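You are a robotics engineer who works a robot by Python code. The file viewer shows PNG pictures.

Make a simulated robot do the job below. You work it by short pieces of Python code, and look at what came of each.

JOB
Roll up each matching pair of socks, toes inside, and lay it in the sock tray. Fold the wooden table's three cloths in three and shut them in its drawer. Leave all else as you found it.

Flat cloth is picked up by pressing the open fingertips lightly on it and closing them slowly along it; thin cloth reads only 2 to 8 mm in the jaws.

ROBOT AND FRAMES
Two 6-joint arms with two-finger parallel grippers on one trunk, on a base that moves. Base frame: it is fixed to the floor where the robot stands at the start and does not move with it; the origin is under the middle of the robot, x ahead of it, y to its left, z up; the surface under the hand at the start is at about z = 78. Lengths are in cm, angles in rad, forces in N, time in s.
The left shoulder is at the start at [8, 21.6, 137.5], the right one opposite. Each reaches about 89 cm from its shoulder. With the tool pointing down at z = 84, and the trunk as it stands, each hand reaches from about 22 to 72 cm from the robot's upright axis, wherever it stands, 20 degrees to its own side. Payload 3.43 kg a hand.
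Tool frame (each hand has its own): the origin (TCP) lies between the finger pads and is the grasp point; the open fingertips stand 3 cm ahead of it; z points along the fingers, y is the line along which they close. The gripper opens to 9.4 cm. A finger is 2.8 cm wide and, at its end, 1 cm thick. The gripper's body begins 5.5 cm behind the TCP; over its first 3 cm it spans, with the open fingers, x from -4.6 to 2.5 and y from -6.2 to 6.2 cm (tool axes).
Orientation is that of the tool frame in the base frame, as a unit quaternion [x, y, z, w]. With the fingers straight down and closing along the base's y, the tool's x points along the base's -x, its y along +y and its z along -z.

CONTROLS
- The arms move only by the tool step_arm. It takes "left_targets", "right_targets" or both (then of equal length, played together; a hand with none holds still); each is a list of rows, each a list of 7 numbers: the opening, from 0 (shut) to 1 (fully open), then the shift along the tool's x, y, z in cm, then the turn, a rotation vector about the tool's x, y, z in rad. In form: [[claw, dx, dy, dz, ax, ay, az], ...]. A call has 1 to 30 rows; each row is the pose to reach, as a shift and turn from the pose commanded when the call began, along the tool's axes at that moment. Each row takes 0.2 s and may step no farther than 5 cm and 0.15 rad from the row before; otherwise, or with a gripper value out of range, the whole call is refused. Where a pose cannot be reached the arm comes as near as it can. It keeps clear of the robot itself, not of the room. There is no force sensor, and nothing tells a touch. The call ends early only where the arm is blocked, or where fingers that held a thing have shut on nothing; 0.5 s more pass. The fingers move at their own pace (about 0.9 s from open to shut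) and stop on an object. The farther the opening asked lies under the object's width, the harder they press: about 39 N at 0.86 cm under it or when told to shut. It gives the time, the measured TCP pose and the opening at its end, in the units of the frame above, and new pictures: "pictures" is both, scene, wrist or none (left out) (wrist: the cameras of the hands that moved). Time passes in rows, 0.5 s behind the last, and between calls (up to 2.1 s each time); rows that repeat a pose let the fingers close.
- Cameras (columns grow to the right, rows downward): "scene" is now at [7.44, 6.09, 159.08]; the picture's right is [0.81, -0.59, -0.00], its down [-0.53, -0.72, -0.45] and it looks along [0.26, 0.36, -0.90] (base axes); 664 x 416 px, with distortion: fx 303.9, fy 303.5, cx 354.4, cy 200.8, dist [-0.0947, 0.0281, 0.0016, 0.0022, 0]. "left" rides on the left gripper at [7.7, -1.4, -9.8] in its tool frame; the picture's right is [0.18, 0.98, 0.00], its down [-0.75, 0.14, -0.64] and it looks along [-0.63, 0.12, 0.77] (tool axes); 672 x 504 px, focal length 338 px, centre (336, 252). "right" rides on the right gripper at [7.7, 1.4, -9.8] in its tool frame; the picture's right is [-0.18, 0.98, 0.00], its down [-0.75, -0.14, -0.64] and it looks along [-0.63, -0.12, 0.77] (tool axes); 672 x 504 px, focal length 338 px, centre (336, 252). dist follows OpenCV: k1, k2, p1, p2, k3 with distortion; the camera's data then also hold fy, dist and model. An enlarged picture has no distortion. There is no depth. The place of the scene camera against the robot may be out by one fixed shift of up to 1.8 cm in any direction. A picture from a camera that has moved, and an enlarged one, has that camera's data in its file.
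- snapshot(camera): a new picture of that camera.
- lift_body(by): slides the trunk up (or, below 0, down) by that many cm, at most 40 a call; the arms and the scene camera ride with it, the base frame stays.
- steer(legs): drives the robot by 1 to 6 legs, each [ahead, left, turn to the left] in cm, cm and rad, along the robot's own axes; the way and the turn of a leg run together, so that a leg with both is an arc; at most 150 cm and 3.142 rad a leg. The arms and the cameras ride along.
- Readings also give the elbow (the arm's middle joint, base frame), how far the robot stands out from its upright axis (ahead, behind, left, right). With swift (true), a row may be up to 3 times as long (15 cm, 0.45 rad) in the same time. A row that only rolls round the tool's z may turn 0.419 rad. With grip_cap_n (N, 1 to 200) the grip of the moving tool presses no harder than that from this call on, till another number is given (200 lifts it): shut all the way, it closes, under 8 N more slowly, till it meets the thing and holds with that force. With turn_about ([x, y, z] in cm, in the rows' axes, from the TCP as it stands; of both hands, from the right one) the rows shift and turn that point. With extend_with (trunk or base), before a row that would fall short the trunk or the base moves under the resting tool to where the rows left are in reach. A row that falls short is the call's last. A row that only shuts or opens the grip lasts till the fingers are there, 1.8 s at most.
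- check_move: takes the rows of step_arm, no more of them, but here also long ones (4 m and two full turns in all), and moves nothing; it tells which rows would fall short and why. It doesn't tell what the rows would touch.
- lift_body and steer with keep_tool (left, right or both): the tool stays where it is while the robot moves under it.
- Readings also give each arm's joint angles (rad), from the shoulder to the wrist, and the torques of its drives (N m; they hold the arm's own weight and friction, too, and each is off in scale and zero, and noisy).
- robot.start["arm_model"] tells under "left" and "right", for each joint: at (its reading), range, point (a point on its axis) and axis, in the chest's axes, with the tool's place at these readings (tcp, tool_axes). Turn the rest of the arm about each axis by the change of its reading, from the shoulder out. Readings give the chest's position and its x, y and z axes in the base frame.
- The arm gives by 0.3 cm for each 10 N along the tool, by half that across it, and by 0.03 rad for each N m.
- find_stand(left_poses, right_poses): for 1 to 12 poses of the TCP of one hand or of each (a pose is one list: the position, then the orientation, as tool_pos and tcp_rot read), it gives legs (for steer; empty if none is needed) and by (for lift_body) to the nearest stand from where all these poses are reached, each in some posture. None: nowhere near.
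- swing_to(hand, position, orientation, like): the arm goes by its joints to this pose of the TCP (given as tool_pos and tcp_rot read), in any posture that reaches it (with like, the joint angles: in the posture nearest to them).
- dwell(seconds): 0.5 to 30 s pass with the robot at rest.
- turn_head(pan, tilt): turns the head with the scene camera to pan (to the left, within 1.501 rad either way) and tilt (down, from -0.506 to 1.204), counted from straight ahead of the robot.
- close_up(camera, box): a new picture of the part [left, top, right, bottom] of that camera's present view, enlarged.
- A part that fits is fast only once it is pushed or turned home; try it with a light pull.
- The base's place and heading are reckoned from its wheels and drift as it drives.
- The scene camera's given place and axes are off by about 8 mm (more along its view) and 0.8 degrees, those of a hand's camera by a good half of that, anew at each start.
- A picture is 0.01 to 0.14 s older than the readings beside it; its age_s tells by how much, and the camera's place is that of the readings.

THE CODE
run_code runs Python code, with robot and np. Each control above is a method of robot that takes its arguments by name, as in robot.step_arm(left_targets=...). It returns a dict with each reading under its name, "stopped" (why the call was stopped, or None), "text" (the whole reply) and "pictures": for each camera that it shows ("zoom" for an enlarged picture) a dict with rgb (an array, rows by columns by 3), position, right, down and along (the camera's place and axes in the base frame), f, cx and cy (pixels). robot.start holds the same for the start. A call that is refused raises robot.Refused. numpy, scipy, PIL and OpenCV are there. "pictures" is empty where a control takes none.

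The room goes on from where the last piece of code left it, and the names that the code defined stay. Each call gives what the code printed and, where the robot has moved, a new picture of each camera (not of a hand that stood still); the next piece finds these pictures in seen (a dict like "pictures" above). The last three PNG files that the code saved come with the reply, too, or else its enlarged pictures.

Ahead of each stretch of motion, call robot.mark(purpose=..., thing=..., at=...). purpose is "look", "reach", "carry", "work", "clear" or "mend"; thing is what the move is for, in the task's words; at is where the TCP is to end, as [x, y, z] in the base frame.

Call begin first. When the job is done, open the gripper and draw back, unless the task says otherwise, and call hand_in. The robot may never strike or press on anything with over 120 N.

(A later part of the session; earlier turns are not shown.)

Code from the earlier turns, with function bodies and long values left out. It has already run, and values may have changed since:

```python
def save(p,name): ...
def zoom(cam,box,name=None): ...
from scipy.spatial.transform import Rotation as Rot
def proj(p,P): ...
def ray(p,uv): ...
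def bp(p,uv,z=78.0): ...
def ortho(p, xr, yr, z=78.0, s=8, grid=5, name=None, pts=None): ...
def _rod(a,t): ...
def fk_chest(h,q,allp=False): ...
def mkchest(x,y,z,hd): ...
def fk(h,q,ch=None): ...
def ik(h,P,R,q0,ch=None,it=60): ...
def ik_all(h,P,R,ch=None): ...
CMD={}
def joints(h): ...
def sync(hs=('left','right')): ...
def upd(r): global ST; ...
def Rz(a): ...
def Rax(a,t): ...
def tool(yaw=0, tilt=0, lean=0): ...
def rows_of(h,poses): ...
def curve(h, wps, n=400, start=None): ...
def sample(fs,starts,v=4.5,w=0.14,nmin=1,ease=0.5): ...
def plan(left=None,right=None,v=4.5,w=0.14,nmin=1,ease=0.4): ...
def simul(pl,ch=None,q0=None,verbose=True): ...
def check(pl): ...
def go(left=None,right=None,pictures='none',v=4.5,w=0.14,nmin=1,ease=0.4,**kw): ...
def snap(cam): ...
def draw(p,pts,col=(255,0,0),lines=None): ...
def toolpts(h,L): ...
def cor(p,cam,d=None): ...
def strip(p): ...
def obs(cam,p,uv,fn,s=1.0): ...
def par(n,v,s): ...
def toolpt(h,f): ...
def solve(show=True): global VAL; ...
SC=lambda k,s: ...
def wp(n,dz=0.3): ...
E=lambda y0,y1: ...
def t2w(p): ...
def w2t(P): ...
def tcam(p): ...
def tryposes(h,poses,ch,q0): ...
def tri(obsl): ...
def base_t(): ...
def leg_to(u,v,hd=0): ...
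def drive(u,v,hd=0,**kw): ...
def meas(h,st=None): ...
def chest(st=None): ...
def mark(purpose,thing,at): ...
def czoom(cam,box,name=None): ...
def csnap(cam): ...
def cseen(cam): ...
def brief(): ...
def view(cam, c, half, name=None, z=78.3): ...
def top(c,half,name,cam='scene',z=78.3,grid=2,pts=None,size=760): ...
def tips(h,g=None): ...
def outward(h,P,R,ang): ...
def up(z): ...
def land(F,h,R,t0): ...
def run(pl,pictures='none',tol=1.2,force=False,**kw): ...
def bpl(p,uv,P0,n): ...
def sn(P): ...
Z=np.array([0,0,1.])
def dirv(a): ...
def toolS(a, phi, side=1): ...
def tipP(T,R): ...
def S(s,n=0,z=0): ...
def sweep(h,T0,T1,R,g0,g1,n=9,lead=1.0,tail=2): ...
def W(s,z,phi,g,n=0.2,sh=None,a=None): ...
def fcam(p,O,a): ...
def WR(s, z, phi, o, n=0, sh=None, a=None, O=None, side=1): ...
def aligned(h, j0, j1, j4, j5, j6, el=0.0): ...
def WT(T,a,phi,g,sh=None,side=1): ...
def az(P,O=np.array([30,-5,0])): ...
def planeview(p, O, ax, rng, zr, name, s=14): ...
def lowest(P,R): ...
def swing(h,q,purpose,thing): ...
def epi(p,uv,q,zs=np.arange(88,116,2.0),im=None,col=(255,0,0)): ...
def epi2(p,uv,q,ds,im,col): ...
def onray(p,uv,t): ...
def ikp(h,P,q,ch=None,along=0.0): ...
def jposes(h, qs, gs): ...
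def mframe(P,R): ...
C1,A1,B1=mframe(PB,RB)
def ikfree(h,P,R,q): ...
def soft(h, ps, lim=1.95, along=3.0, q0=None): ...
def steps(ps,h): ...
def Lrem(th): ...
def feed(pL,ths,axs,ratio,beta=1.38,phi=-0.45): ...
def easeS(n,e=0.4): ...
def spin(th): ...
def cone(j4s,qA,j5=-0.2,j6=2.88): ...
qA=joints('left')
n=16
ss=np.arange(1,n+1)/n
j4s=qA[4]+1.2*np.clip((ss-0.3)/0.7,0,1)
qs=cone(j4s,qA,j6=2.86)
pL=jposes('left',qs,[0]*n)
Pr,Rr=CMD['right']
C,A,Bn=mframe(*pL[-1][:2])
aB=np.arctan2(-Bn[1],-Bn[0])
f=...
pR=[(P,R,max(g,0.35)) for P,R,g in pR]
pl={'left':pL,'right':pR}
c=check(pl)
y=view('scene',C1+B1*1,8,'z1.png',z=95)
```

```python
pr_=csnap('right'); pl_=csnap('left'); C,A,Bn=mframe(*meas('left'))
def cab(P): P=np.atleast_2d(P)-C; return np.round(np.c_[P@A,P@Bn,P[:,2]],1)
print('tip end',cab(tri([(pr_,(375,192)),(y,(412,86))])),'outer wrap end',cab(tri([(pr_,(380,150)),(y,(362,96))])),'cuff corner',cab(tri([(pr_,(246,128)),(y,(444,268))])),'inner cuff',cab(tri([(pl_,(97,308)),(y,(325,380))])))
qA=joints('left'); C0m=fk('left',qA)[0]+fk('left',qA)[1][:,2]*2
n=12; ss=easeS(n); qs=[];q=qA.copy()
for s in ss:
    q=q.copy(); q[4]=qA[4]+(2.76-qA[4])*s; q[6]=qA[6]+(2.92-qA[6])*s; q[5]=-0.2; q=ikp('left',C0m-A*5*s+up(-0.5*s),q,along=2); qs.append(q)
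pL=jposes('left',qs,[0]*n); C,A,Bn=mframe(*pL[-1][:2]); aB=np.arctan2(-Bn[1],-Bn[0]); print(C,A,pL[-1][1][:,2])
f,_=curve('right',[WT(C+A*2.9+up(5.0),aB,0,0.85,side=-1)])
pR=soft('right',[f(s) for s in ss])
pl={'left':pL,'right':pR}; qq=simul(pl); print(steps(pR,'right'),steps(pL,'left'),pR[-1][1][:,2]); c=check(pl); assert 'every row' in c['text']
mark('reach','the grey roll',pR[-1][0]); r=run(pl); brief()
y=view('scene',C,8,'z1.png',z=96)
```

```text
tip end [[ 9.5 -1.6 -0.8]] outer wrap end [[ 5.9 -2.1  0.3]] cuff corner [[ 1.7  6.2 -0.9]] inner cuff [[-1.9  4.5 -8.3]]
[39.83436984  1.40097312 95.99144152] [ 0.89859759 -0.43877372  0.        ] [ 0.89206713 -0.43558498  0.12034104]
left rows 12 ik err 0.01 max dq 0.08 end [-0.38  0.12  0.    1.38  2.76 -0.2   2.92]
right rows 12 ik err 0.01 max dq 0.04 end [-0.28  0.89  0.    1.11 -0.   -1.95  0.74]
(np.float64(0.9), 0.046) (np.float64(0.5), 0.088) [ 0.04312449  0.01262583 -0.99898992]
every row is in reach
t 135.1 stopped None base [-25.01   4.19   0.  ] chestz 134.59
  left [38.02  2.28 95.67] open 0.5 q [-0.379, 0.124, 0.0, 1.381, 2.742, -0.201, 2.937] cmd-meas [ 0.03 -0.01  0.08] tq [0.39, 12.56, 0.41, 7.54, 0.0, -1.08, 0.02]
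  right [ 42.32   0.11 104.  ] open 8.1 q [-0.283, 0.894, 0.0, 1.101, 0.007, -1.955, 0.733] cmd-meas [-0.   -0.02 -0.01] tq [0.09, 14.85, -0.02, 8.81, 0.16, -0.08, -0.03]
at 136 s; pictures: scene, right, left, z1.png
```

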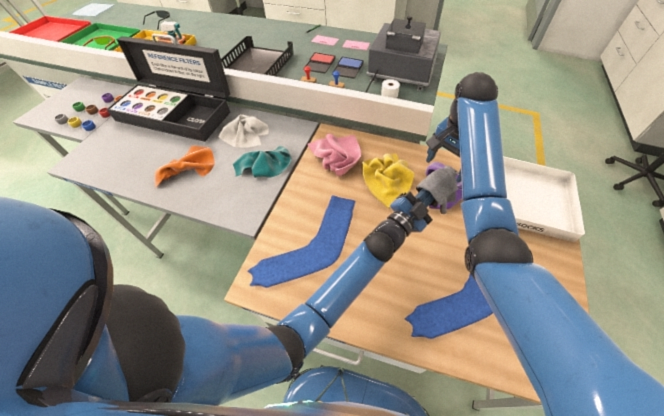

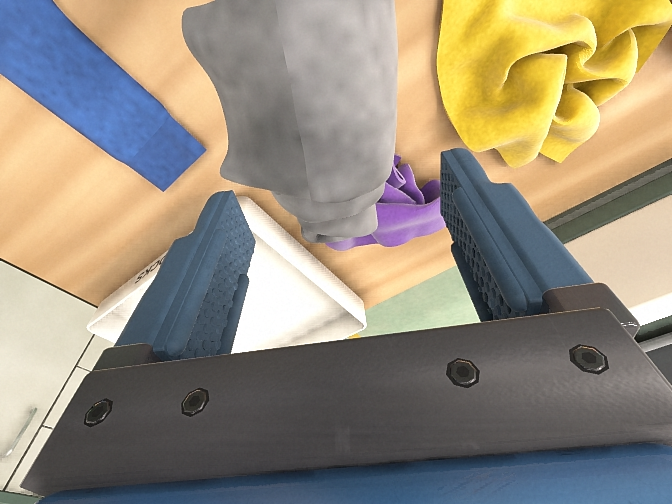

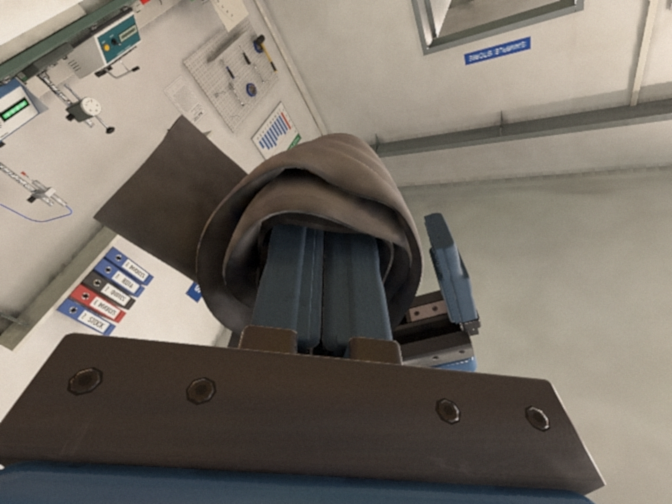

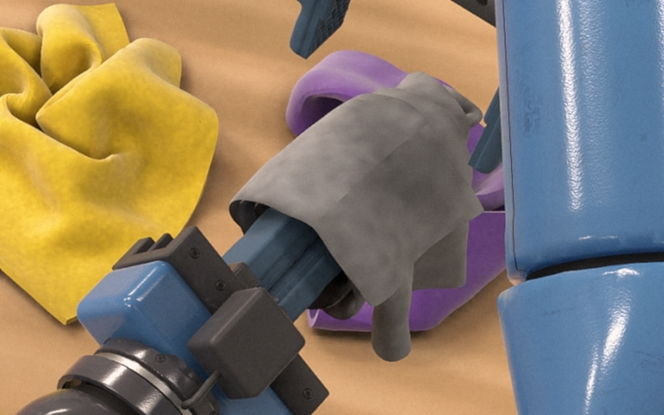

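```python
pr_=csnap('right'); pl_=csnap('left'); C,A,Bn=mframe(*meas('left'))
print('base corner',cab(tri([(pr_,(184,12)),(y,(374,305))])),'tip corner',cab(tri([(pr_,(222,172)),(y,(482,210))])),'end',cab(tri([(pr_,(305,238)),(y,(478,120))])))
print('inner cuff',cab(tri([(pl_,(95,218)),(y,(395,360))])),cab(tri([(pl_,(181,117)),(y,(467,286))])))
aA=np.arctan2(A[1],A[0])
im=ortho(fcam(pr_,C,aA),(-8,12),(-8,8),z=C[2]+1,s=35,grid=2,name='o1.png')
print(cab(tips('right')))
```

```text
base corner [[-4.2  4.6  0.9]] tip corner [[1.9 5.3 2.5]] end [[6.4 2.4 2.4]]
inner cuff [[-1.7  5.6 -5.1]] [[ 4.6  5.  -5.3]]
[[ 4.3  4.   5. ]
 [ 4.3  5.   5. ]
 [ 4.3 -4.1  5.3]
 [ 4.3 -5.1  5.3]
 [ 1.5  4.   4.9]
 [ 1.5  5.   4.9]
 [ 1.5 -4.1  5.2]
 [ 1.5 -5.1  5.2]]
at 136 s; pictures: o1.png
```

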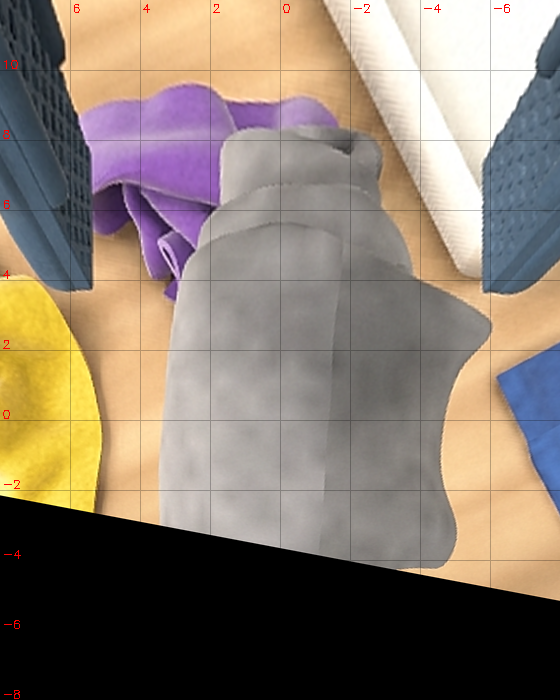

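```python
Tg=C+A*2.85
pl=plan(right=[WT(Tg+Bn*0.8+up(3.5),aB,0,1.0,2,-1),WT(Tg+Bn*0.8+up(-1.5),aB,0,1.0,3,-1),WT(Tg+Bn*0.6+up(-2.4),aB,0,0.8,1,-1),WT(Tg+Bn*0.1+up(-2.3),aB,0,0.3,2,-1),WT(Tg+up(-2.3),aB,0,0.0,1.5,-1)],nmin=12,ease=0)
pl['right']=soft('right',pl['right'],1.97)
c=check(pl); assert 'every row' in c['text']
mark('reach','the grey roll',pl['right'][-1][0]); r=run(pl); brief()
y=view('scene',C,8,'z1.png',z=96)
```

```text
every row is in reach
t 139.3 stopped None base [-25.01   4.19   0.  ] chestz 134.59
  left [37.86  2.69 95.47] open 0.5 q [-0.374, 0.115, 0.0, 1.388, 2.754, -0.197, 2.93] cmd-meas [ 0.19 -0.42  0.28] tq [-4.03, 15.12, 0.39, 8.85, -0.2, -1.76, -0.2]
  right [42.56 -0.21 96.59] open 2.3 q [-0.279, 0.869, 0.0, 0.915, -0.003, -1.778, 0.733] cmd-meas [-0.2   0.36  0.02] tq [-9.12, 14.17, -0.28, 8.19, 2.94, -0.66, 0.09]
at 139 s; pictures: scene, right, left, z1.png
```

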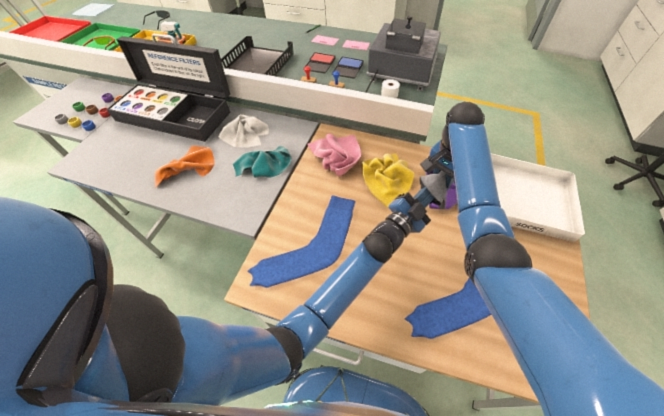

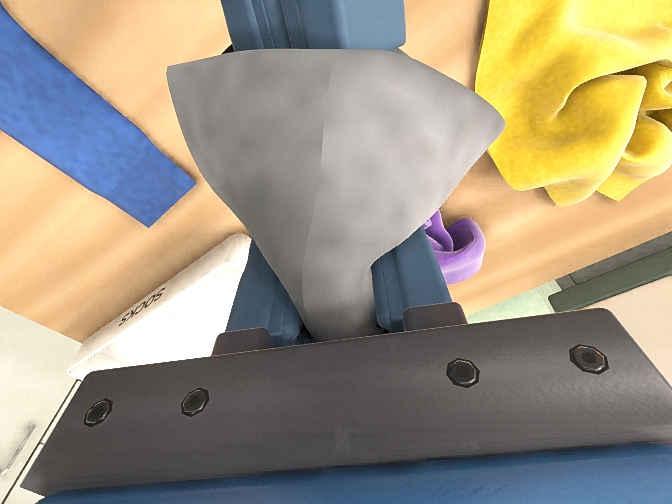

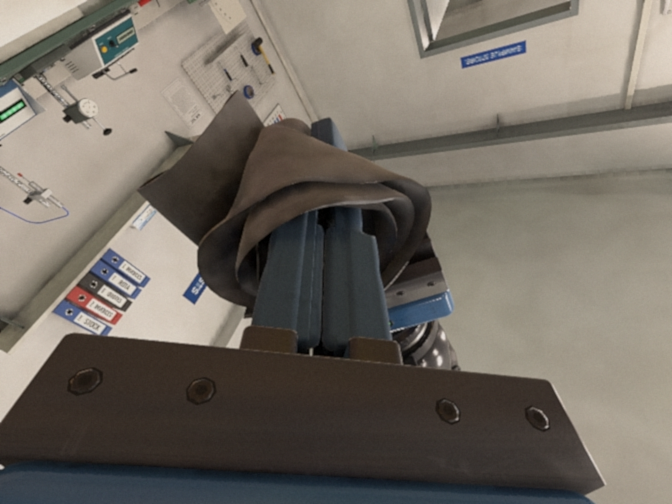

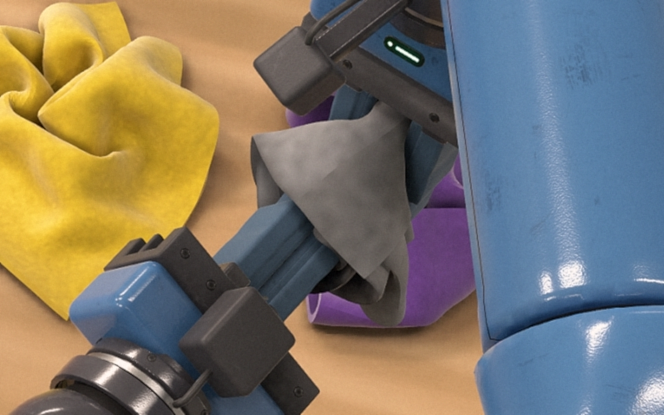

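```python
qA=joints('left'); Pm,Rm=meas('left'); C0m=fk('left',qA)[0]+fk('left',qA)[1][:,2]*2
ds=[0.15,0.3,0.5,0.9,1.6,2.6,3.8,5.2,6.6,7.6,8.0]; qs=[]; q=qA.copy()
for d in ds: q=ikp('left',C0m-Rm[:,2]*d,q,along=2); qs.append(q)
pL=jposes('left',qs,[0.15]*len(qs))
c=check({'left':pL}); assert 'every row' in c['text']
mark('clear','the grey roll',pL[-1][0]); r=run({'left':pL}); brief()
y=view('scene',C,8,'z1.png',z=96); x=czoom('left',[120,20,520,320],'z2.png')
```

```text
every row is in reach
t 142.2 stopped None base [-25.01   4.19   0.  ] chestz 134.59
  left [30.69  6.15 94.5 ] open 1.4 q [-0.36, -0.105, 0.0, 1.606, 2.731, -0.199, 2.953] cmd-meas [-0.01 -0.04  0.07] tq [0.23, 7.48, 0.44, 7.79, 0.02, -1.05, -0.03]
  right [42.37  0.19 96.59] open 2.09 q [-0.286, 0.869, 0.0, 0.915, -0.002, -1.784, 0.738] cmd-meas [-0.01 -0.03  0.02] tq [-0.05, 15.15, -0.08, 9.14, 0.07, -0.2, -0.03]
at 142 s; pictures: scene, right, left, z1.png, z2.png
```

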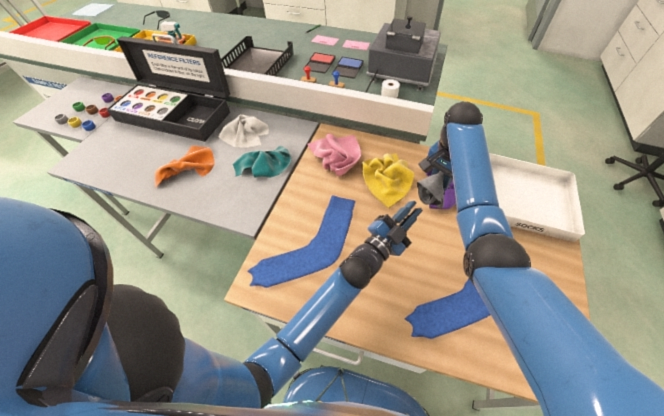

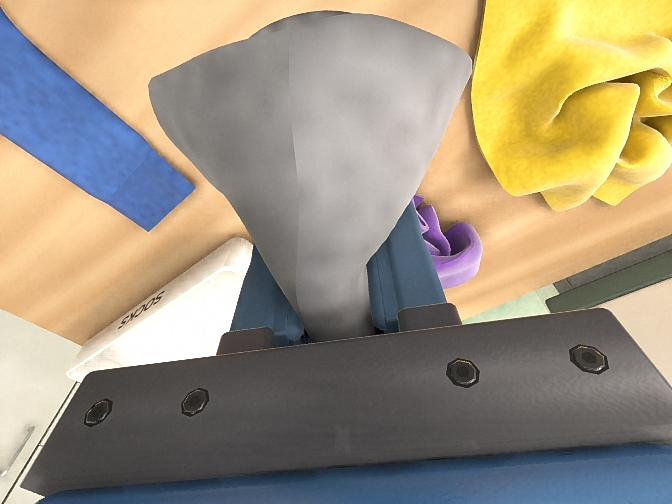

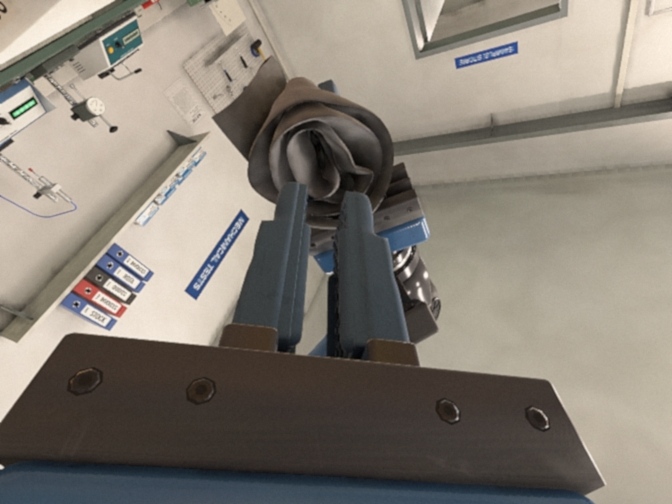

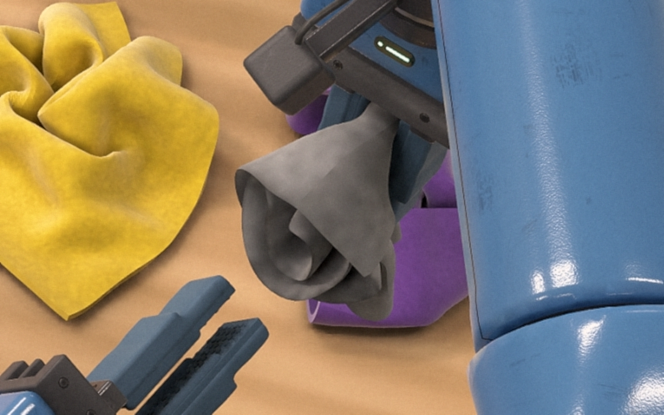

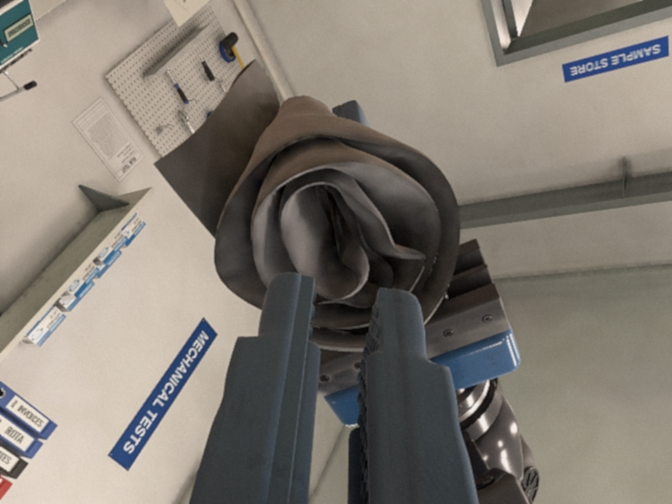

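```python
AT=-0.10
pl=plan(right=[WT((44,-16,96),0.55,-0.25,0,side=-1),WT((51,-35,90),AT,-0.5,0,side=-1)],v=3.5,ease=0.6)
pl['right']=soft('right',pl['right']); simul(pl); c=check(pl); assert 'every row' in c['text']
mark('carry','the grey roll to the sock tray',pl['right'][-1][0]); r=run(pl)
r=drive(-19.0,2.5); brief()
p=top((58,-30),20,'o1.png',z=83.2)
```

```text
right rows 14 ik err 0.00 max dq 0.10 end [ 0.28  0.74  0.    0.95  0.09 -1.2   1.37]
every row is in reach
stopped None base in table frame [-1.88180289e+01  2.87495336e+00 -5.16437291e-03]
t 147.4 stopped None base [-1.882e+01  2.870e+00 -1.000e-02] chestz 134.59
  left [36.72  4.33 94.43] open 1.4 q [-0.36, -0.105, 0.0, 1.606, 2.731, -0.199, 2.953] cmd-meas [0. 0. 0.] tq [0.2, 8.21, 0.4, 7.62, 0.04, -1.15, -0.03]
  right [ 55.57 -36.68  92.43] open 2.09 q [0.283, 0.747, 0.0, 0.941, 0.096, -1.199, 1.37] cmd-meas [0. 0. 0.] tq [0.13, 14.76, -0.17, 9.93, 0.36, 0.39, 0.17]
at 148 s; pictures: scene, right, left, o1.png
```

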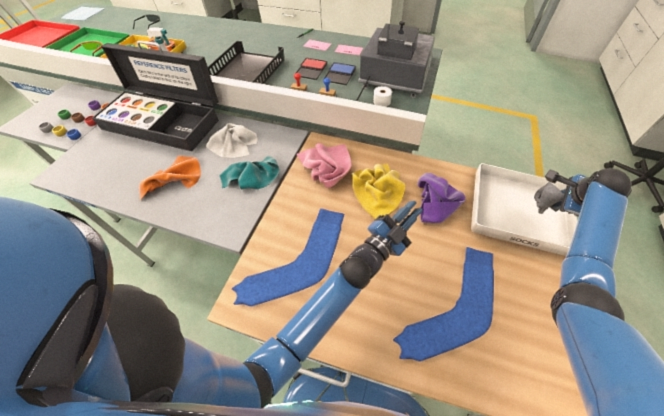

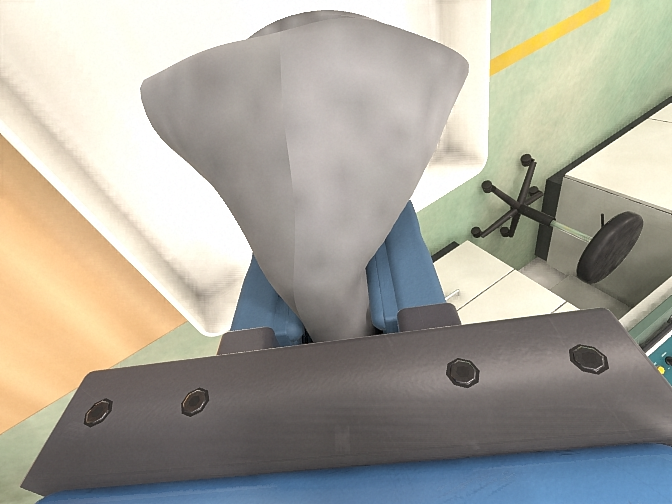

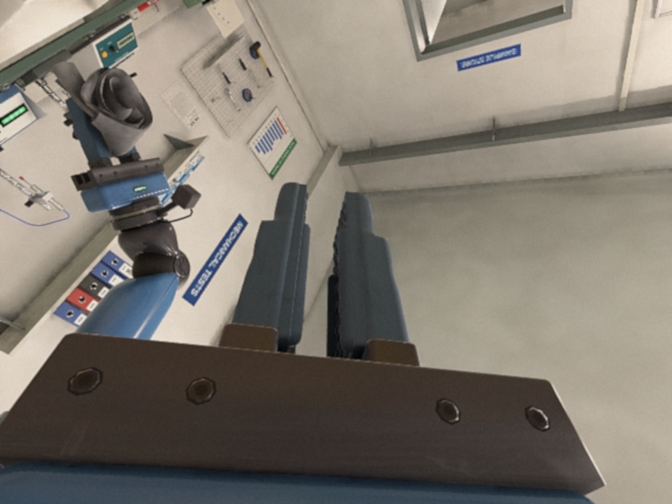

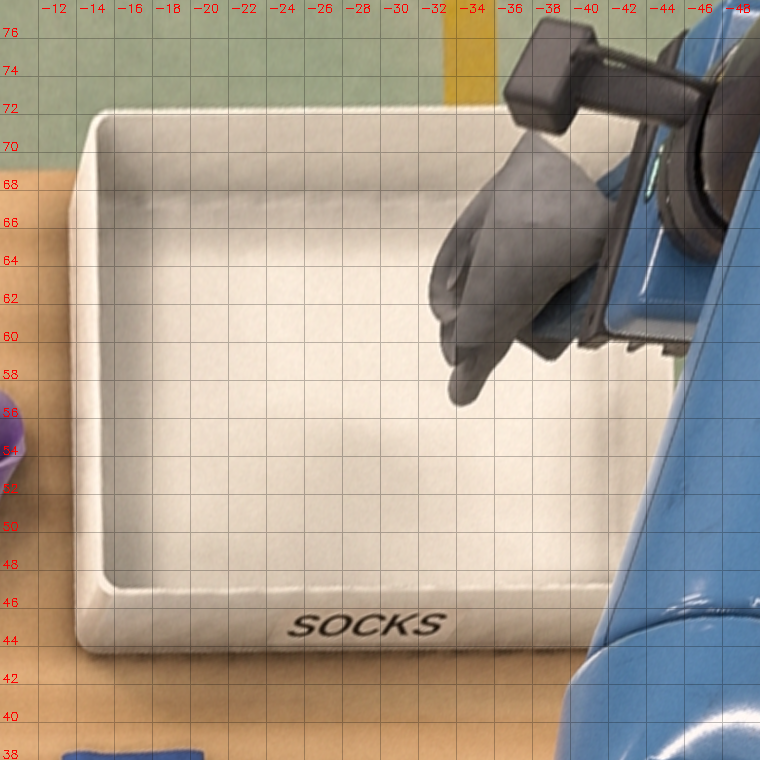

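```python
pl=plan(right=[WT((58.6,-37.2,84.0),AT,-0.5,0,3,-1),WT((57.4,-37.2,81.5),AT,-0.5,0,2,-1),WT((55.2,-37.2,80.1),AT,-0.5,0,2,-1)],nmin=10)
simul(pl)
mark('carry','the grey roll to the sock tray',pl['right'][-1][0]); r=run(pl); brief()
y=view('scene',(56,-33),10,'z1.png',z=81); x=czoom('left',[0,0,200,150],'z2.png')
```

```text
right rows 10 ik err 0.01 max dq 0.12 end [ 0.3   0.74  0.    0.65  0.12 -0.9   1.32]
t 150.9 stopped None base [-1.884e+01  2.880e+00 -1.000e-02] chestz 134.59
  left [36.62  4.36 94.5 ] open 1.4 q [-0.36, -0.105, 0.0, 1.606, 2.731, -0.199, 2.953] cmd-meas [ 0.11 -0.03 -0.07] tq [0.2, 7.91, 0.42, 7.71, 0.05, -1.1, -0.06]
  right [ 53.68 -37.04  82.88] open 2.09 q [0.298, 0.735, 0.0, 0.658, 0.124, -0.901, 1.318] cmd-meas [ 0.09 -0.02 -0.15] tq [0.11, 14.3, -0.1, 9.54, 0.28, 0.31, 0.2]
at 152 s; pictures: scene, right, z1.png, z2.png
```

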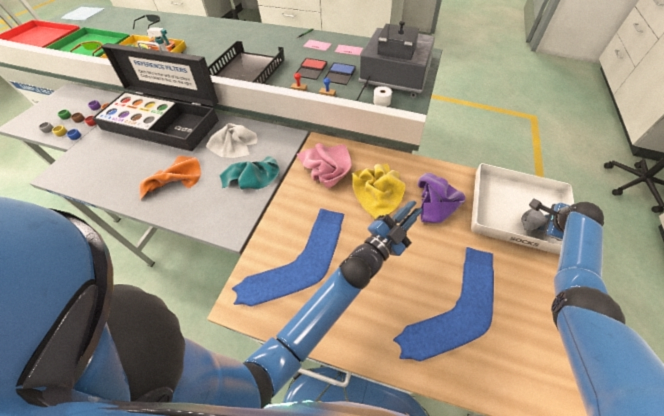

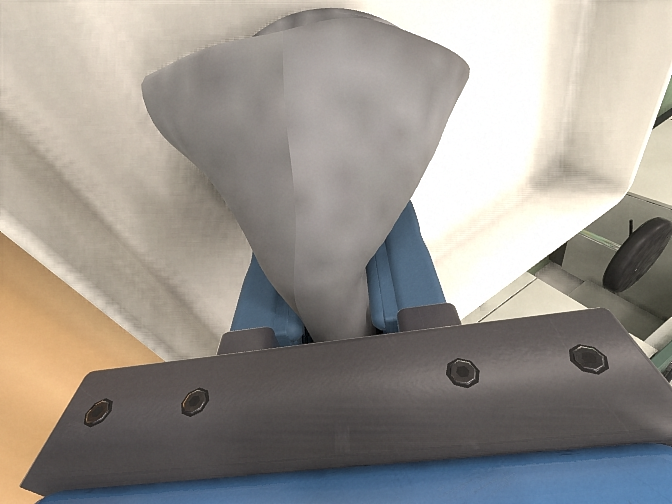

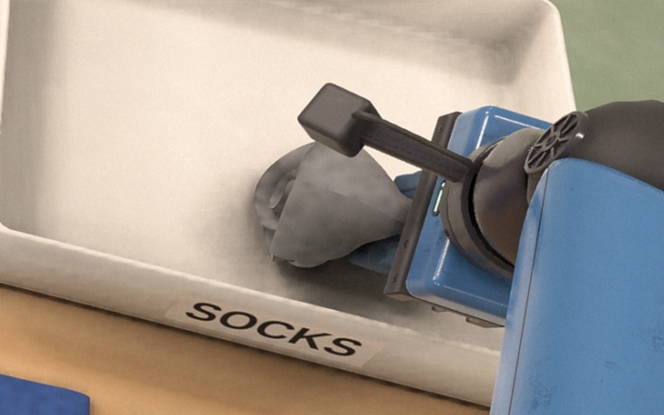

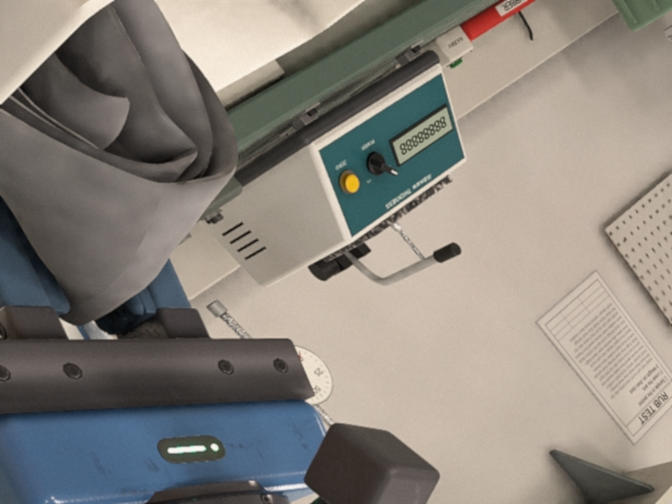

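```python
P,R=CMD['right']; yn=R[:,1]*np.sign(R[2,1]); ax=-R[:,2]
pl=plan(right=[(P+up(-0.35),R,0.26,1),(P+up(-0.35)+yn*0.9,R,0.52,2.5),(P+up(-0.35)+yn*2.0,R,0.72,2.5),(P+yn*2.3+ax*3.5,R,0.74,3),(P+yn*2.5+ax*9+up(1),R,0.74,3)],nmin=14,ease=0.2)
simul(pl)
mark('clear','the grey roll',pl['right'][-1][0]); r=run(pl); brief()
y=view('scene',(56,-33),10,'z1.png',z=81)
```

```text
right rows 14 ik err 0.01 max dq 0.16 end [ 0.31  0.62  0.    1.19  0.1  -1.31  1.36]
t 156.1 stopped None base [-1.884e+01  2.880e+00 -1.000e-02] chestz 134.59
  left [36.58  4.37 94.52] open 1.4 q [-0.36, -0.105, 0.0, 1.606, 2.731, -0.199, 2.953] cmd-meas [ 0.14 -0.04 -0.09] tq [0.1, 7.77, 0.4, 7.83, 0.07, -1.04, -0.06]
  right [ 51.49 -36.82  92.98] open 7.02 q [0.305, 0.611, 0.0, 1.199, 0.099, -1.321, 1.363] cmd-meas [ 0.17 -0.02 -0.15] tq [-0.16, 13.08, 0.11, 8.96, 0.4, 0.29, 0.0]
at 156 s; pictures: scene, right, z1.png
```

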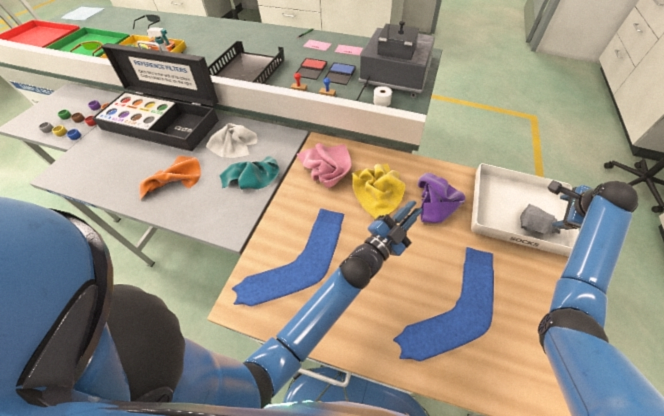

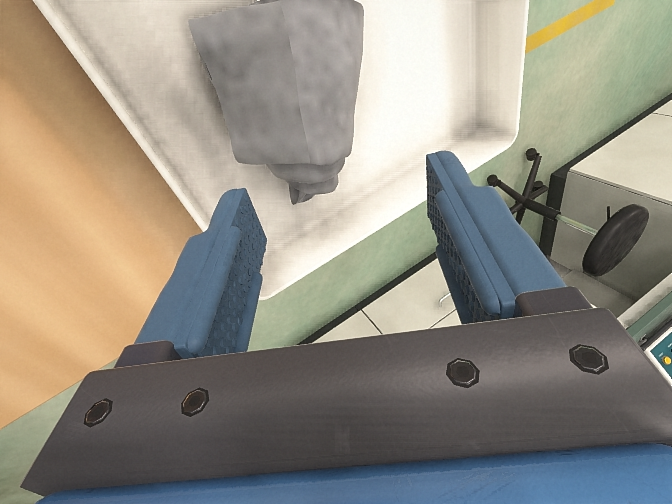

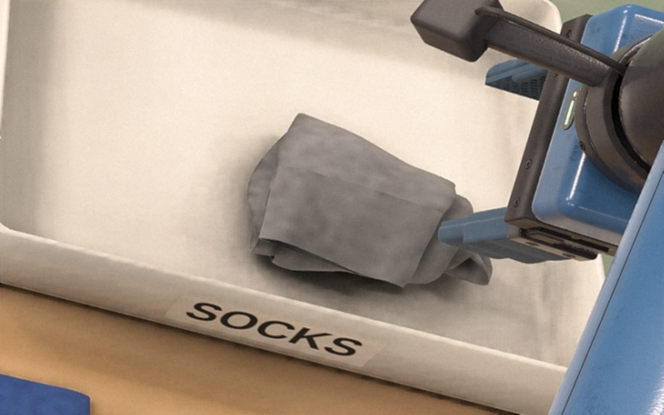

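```python
x=czoom('right',[220,110,380,230],'z1.png')
p=top((55,-36),10,'o1.png',z=81.5)
pr_=csnap('right')
print(np.round(tri([(pr_,(189,19)),(y,(260,240))]),1),np.round(tri([(pr_,(236,162)),(y,(403,288))]),1),np.round(tri([(pr_,(293,205)),(y,(490,284))]),1),np.round(tri([(pr_,(363,4)),(y,(298,114))]),1))
```

```text
[ 51.9 -29.9  81. ] [ 50.5 -36.6  82. ] [ 52.6 -41.2  81.6] [ 62.2 -32.5  79.9]
at 156 s; pictures: z1.png, o1.png
```

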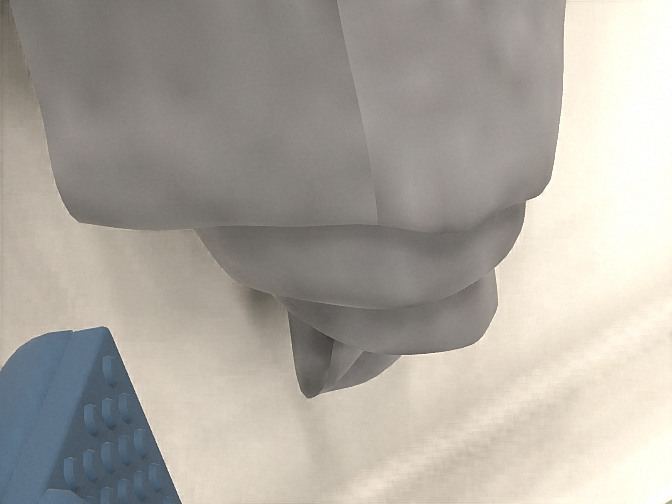

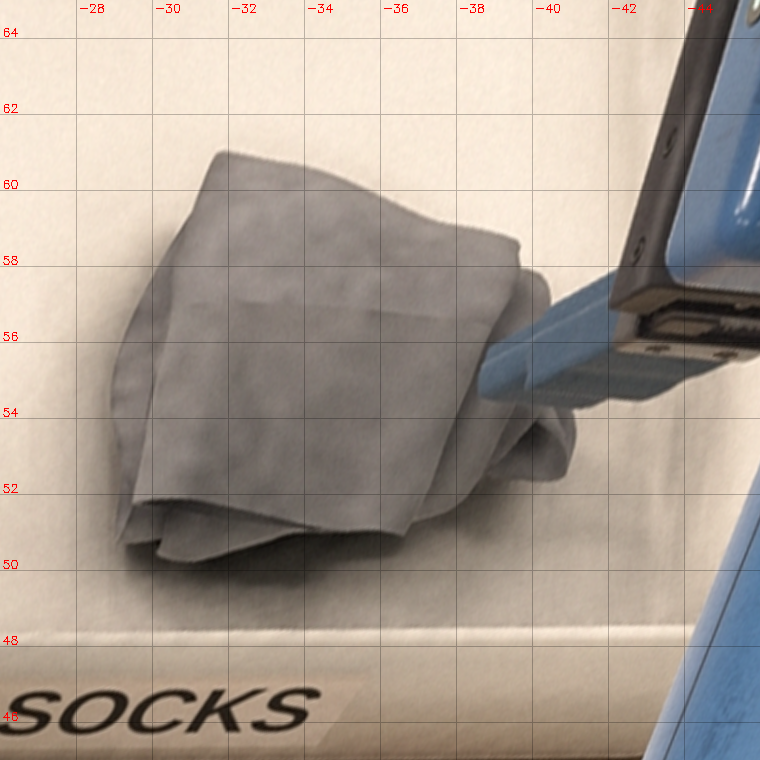

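```python
p2=top((23,-11),20,'o1.png'); p1=top((23,33),20,'o2.png')
```

```text
at 156 s; pictures: o1.png, o2.png
```

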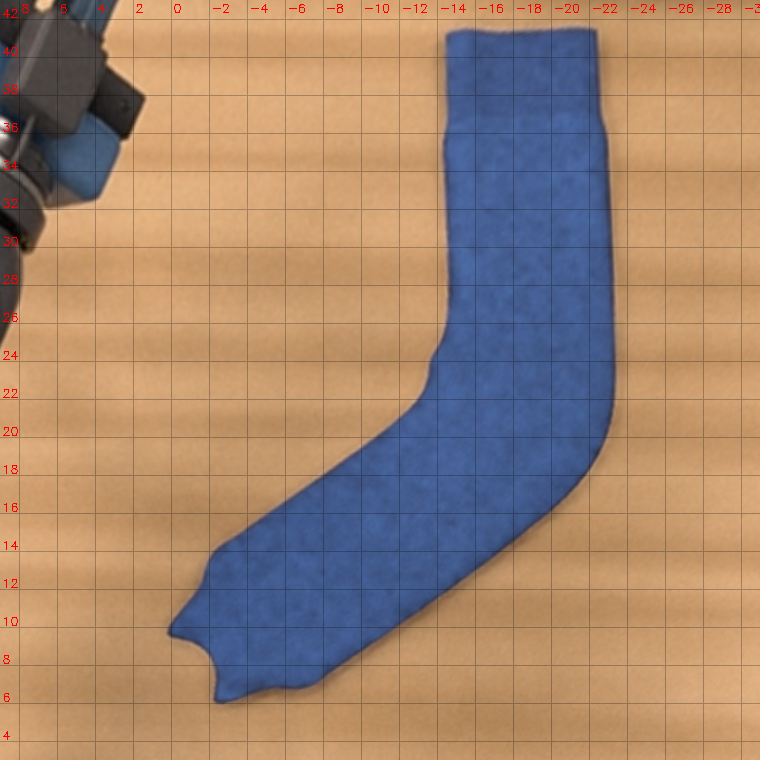

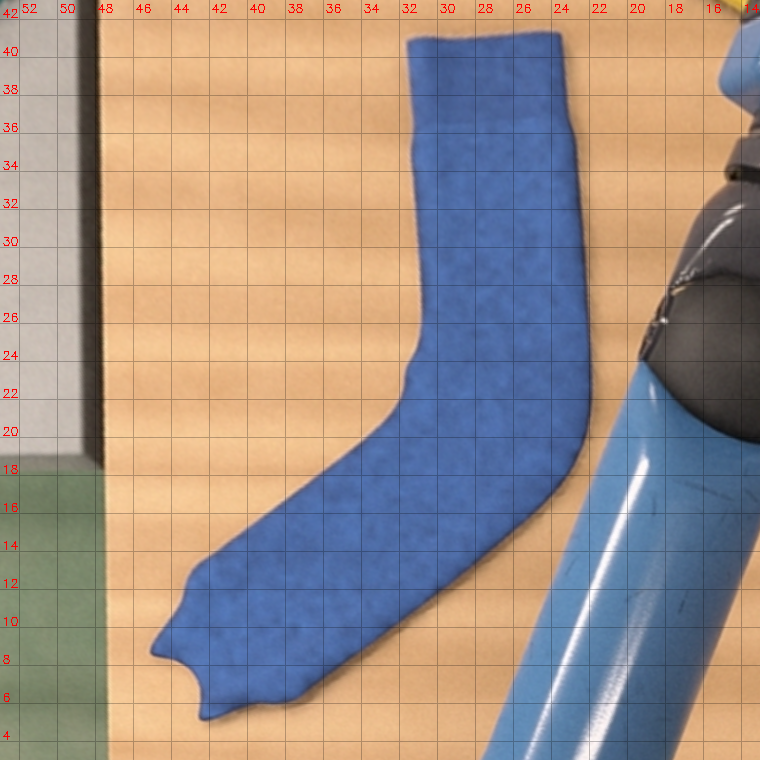

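```python
YB=0.625; fb=dirv(YB-np.pi/2); toe2=np.array([8.6,-2.1,0])+fb*3.3
q1,e=ik('left',toe2+up(86.5),tool(YB),[-0.8,0.05,0,1.9,0,-1.9,1.4]); print(np.round(q1,2),e)
q0=joints('left')
print([ (np.round(fk('left',q0+(q1-q0)*t)[0]).tolist(),round(float(lowest(*fk('left',q0+(q1-q0)*t))),1)) for t in np.linspace(0,1,11)])
```

```text
[-0.93  0.04  0.    1.91  0.   -1.95  1.55] 0.0017410205296658806
[([37.0, 4.0, 95.0], 82.2), ([34.0, -1.0, 99.0], 87.2), ([29.0, -7.0, 102.0], 88.5), ([24.0, -11.0, 102.0], 90.5), ([19.0, -15.0, 101.0], 92.0), ([14.0, -17.0, 97.0], 91.2), ([11.0, -17.0, 94.0], 90.2), ([9.0, -15.0, 90.0], 86.7), ([9.0, -12.0, 87.0], 83.1), ([9.0, -9.0, 86.0], 82.0), ([11.0, -5.0, 87.0], 83.5)]
at 156 s; pictures: none, as the robot has not moved
```

```python
q1,e=ik('left',(16,6,87),tool(YB),[-0.6,0.05,0,1.9,0,-1.9,1.3]); print(np.round(q1,2),e)
lo=[round(float(lowest(*fk('left',q0+(q1-q0)*t))),1) for t in np.linspace(0,1,11)]; print(lo); assert min(lo)>81
r=swing('left',q1,'reach','the toe of the right blue sock')
cuff2=np.array([37.9,-18.45,0])
pl=plan(left=[(toe2+up(82.8),tool(YB),0.48)],right=[((43,-27,91),toolS(1.5,-0.15,-1),0.6,11),((39,-20,86),tool(1.0),0.5,8),(cuff2+up(82.8),tool(np.pi/2),0.48,5)],w=0.148,ease=0.2)
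simul(pl); c=check(pl); assert 'every row' in c['text']
mark('reach','toe and cuff of the right blue sock',cuff2+up(82.8)); r=run(pl); brief()
ortho(csnap('right'),(26,48),(-29,-7),z=78.3,s=28,grid=2,name='o2.png',pts=tips('right'))
ortho(csnap('left'),(0,24),(-18,6),z=78.3,s=28,grid=2,name='o3.png',pts=tips('left'))
```

```text
[-0.59 -0.05  0.    2.03  0.   -1.98  1.22] 0.000686660128678122
[82.2, 87.5, 88.7, 90.5, 92.4, 92.4, 91.4, 86.1, 82.8, 82.1, 84.0]
want [-0.59 -0.05  0.    2.03  0.   -1.98  1.22] t: 160.7

left rows 27 ik err 0.00 max dq 0.01 end [-0.93  0.02  0.    1.82  0.   -1.84  1.55]
right rows 27 ik err 0.01 max dq 0.12 end [-0.01  0.39  0.    1.32 -0.   -1.71 -1.56]
right hand would fall short: row 26, 27 (row 26: joint 6 at its end (1 is at the shoulder); short by 0.2 cm and 1.92 rad; another posture of the arm reaches the last pose; with extend_with the robot looks for a place from which the rows are in reach)
Traceback (most recent call last):
  File "code68", line 7, in <module>
    simul(pl); c=check(pl); assert 'every row' in c['text']
                                   ^^^^^^^^^^^^^^^^^^^^^^^^
AssertionError
at 161 s; pictures: scene, left
```

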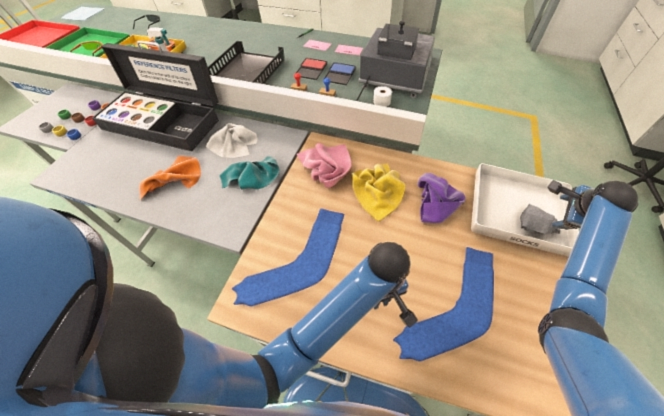

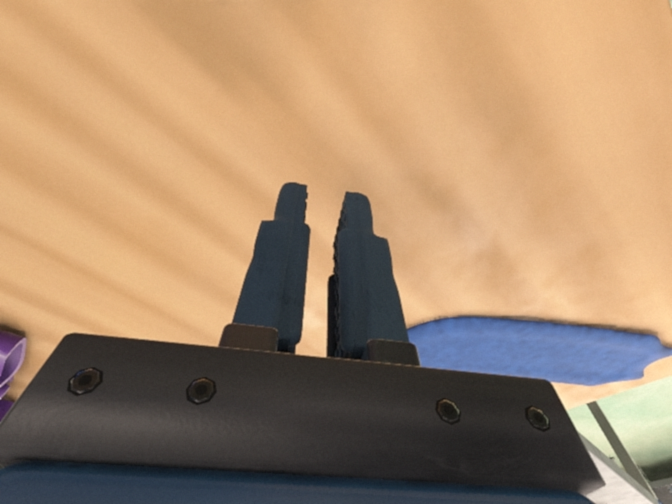

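```python
def rows_of(h,poses):
    P0,R0=CMD[h]; out=[]; prev=np.zeros(3)
    for (P,R,g) in poses:
        rv=Rot.from_matrix(R0.T@R).as_rotvec(); n=np.linalg.norm(rv)
        if n>1e-6: rv=min([rv,rv*(1-2*np.pi/n)],key=lambda v:np.linalg.norm(v-prev))
        prev=rv
        out.append([float(np.clip(g,0,1))]+[float(v) for v in R0.T@(np.asarray(P)-P0)]+[float(v) for v in rv])
    return out
c=check(pl); assert 'every row' in c['text']
mark('reach','toe and cuff of the right blue sock',cuff2+up(82.8)); r=run(pl); brief()
ortho(csnap('right'),(26,48),(-29,-7),z=78.3,s=28,grid=2,name='o2.png',pts=tips('right'))
ortho(csnap('left'),(0,24),(-18,6),z=78.3,s=28,grid=2,name='o3.png',pts=tips('left'))
```

```text
every row is in reach
t 167.2 stopped None base [-1.884e+01  2.880e+00 -1.000e-02] chestz 134.59
  left [10.53 -4.81 82.76] open 4.5 q [-0.929, 0.021, 0.0, 1.817, -0.002, -1.834, 1.559] cmd-meas [0.   0.03 0.04] tq [0.43, 9.07, 0.4, 6.69, 0.05, 0.04, -0.07]
  right [ 37.76 -18.42  82.88] open 4.43 q [-0.014, 0.382, 0.0, 1.339, -0.002, -1.716, -1.56] cmd-meas [ 0.14 -0.03 -0.08] tq [-0.29, 9.92, -0.48, 9.38, 0.02, -0.15, 0.08]
at 167 s; pictures: scene, right, left, o2.png, o3.png
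```

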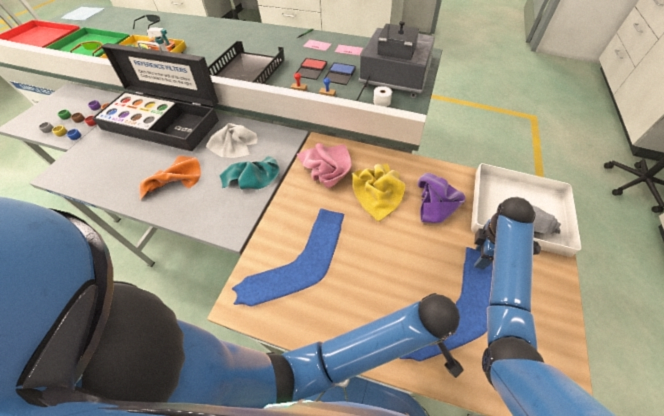

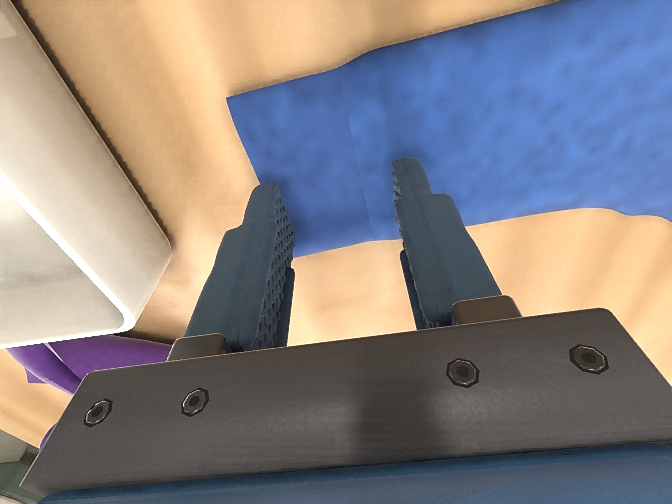

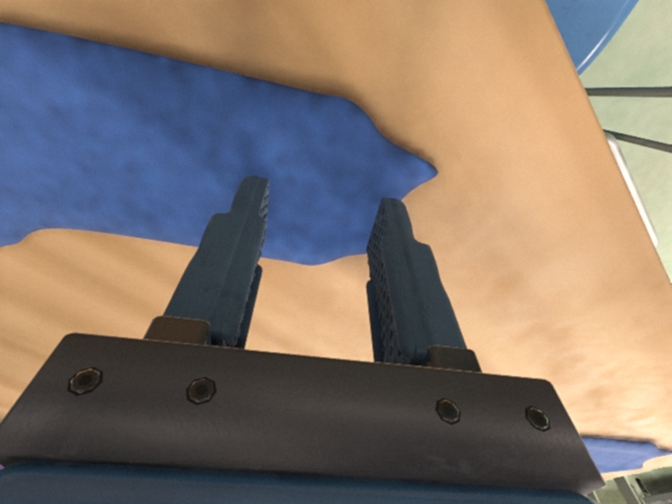

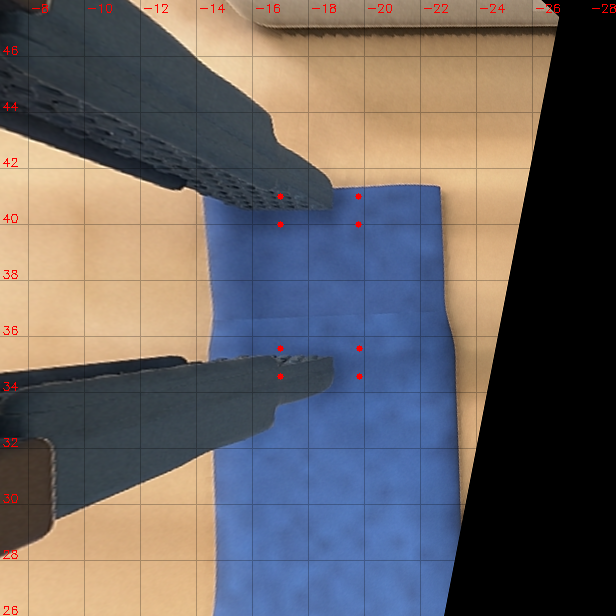

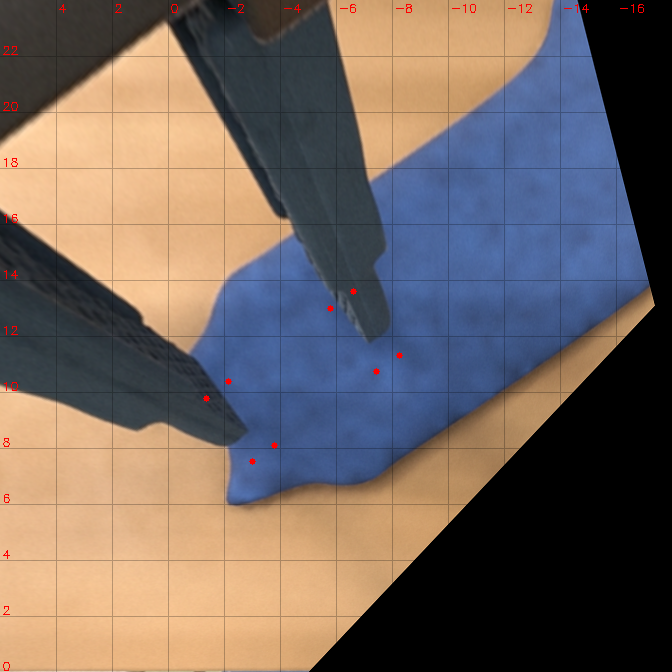

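```python
RL=tool(YB);RR=tool(np.pi/2); Ux=np.array([1.,0,0])
TL=toe2+fb*0.15+up(78.05); TR=np.array([37.9,-18.55,78.05])
r=go(left=[(TL+up(3),RL,0.48)],right=[(TR+up(3),RR,0.48)],nmin=4)
mark('reach','toe and cuff of the right blue sock',TR+up(3))
r=run({'left':sweep('left',TL,TL+fb*1.5,RL,0.48,0,n=6,lead=1.5,tail=2),'right':sweep('right',TR,TR-Ux*1.5,RR,0.48,0,n=6,lead=1.5,tail=2)}); brief()
assert ST['left_opening']>0.2 and ST['right_opening']>0.2
PL=TL+fb*1.7+up(19.3); PR=TR-Ux*1.9+np.array([0,0.6,19.3])
pl=plan(left=[(PL,RL,0)],right=[(PR,RR,0)],v=2.8,ease=0.6)
pl={h:soft(h,ps,1.93) for h,ps in pl.items()}; simul(pl); c=check(pl); assert 'every row' in c['text']
mark('carry','the right blue sock onto its mate',PR); r=run(pl); brief()
```

```text
t 170.8 stopped None base [-1.884e+01  2.880e+00 -1.000e-02] chestz 134.59
  left [11.46 -6.09 81.23] open 0.32 q [-0.929, 0.059, 0.0, 1.723, -0.003, -1.777, 1.555] cmd-meas [ 0.04 -0.03 -0.18] tq [-0.49, 9.06, 0.36, 4.85, 0.04, 0.42, 0.01]
  right [ 36.35 -18.53  81.29] open 0.32 q [-0.009, 0.339, 0.0, 1.351, 0.003, -1.684, -1.564] cmd-meas [ 0.05 -0.02 -0.24] tq [0.37, 8.1, 0.06, 7.35, -0.21, -0.32, 0.02]
left rows 8 ik err 0.00 max dq 0.12 end [-0.93 -0.01  0.    2.29  0.   -1.93  1.55]
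right rows 8 ik err 0.00 max dq 0.15 end [-0.02  0.27  0.    1.95  0.   -1.93 -1.55]
left hand would fall short: row 3, 4, 5, 6 (row 3: the arm would meet the other arm; short by 2.1 cm and 0.017 rad; another posture of the arm reaches the last pose; with extend_with the robot looks for a place from which the rows are in reach)
right hand would fall short: row 5 (row 5: the arm would meet the other arm; short by 2.5 cm and 0.087 rad; another posture of the arm reaches the last pose; with extend_with the robot looks for a place from which the rows are in reach)
Traceback (most recent call last):
  File "code70", line 10, in <module>
    pl={h:soft(h,ps,1.93) for h,ps in pl.items()}; simul(pl); c=check(pl); assert 'every row' in c['text']
                                                                                  ^^^^^^^^^^^^^^^^^^^^^^^^
AssertionError
at 171 s; pictures: scene, right, left
```

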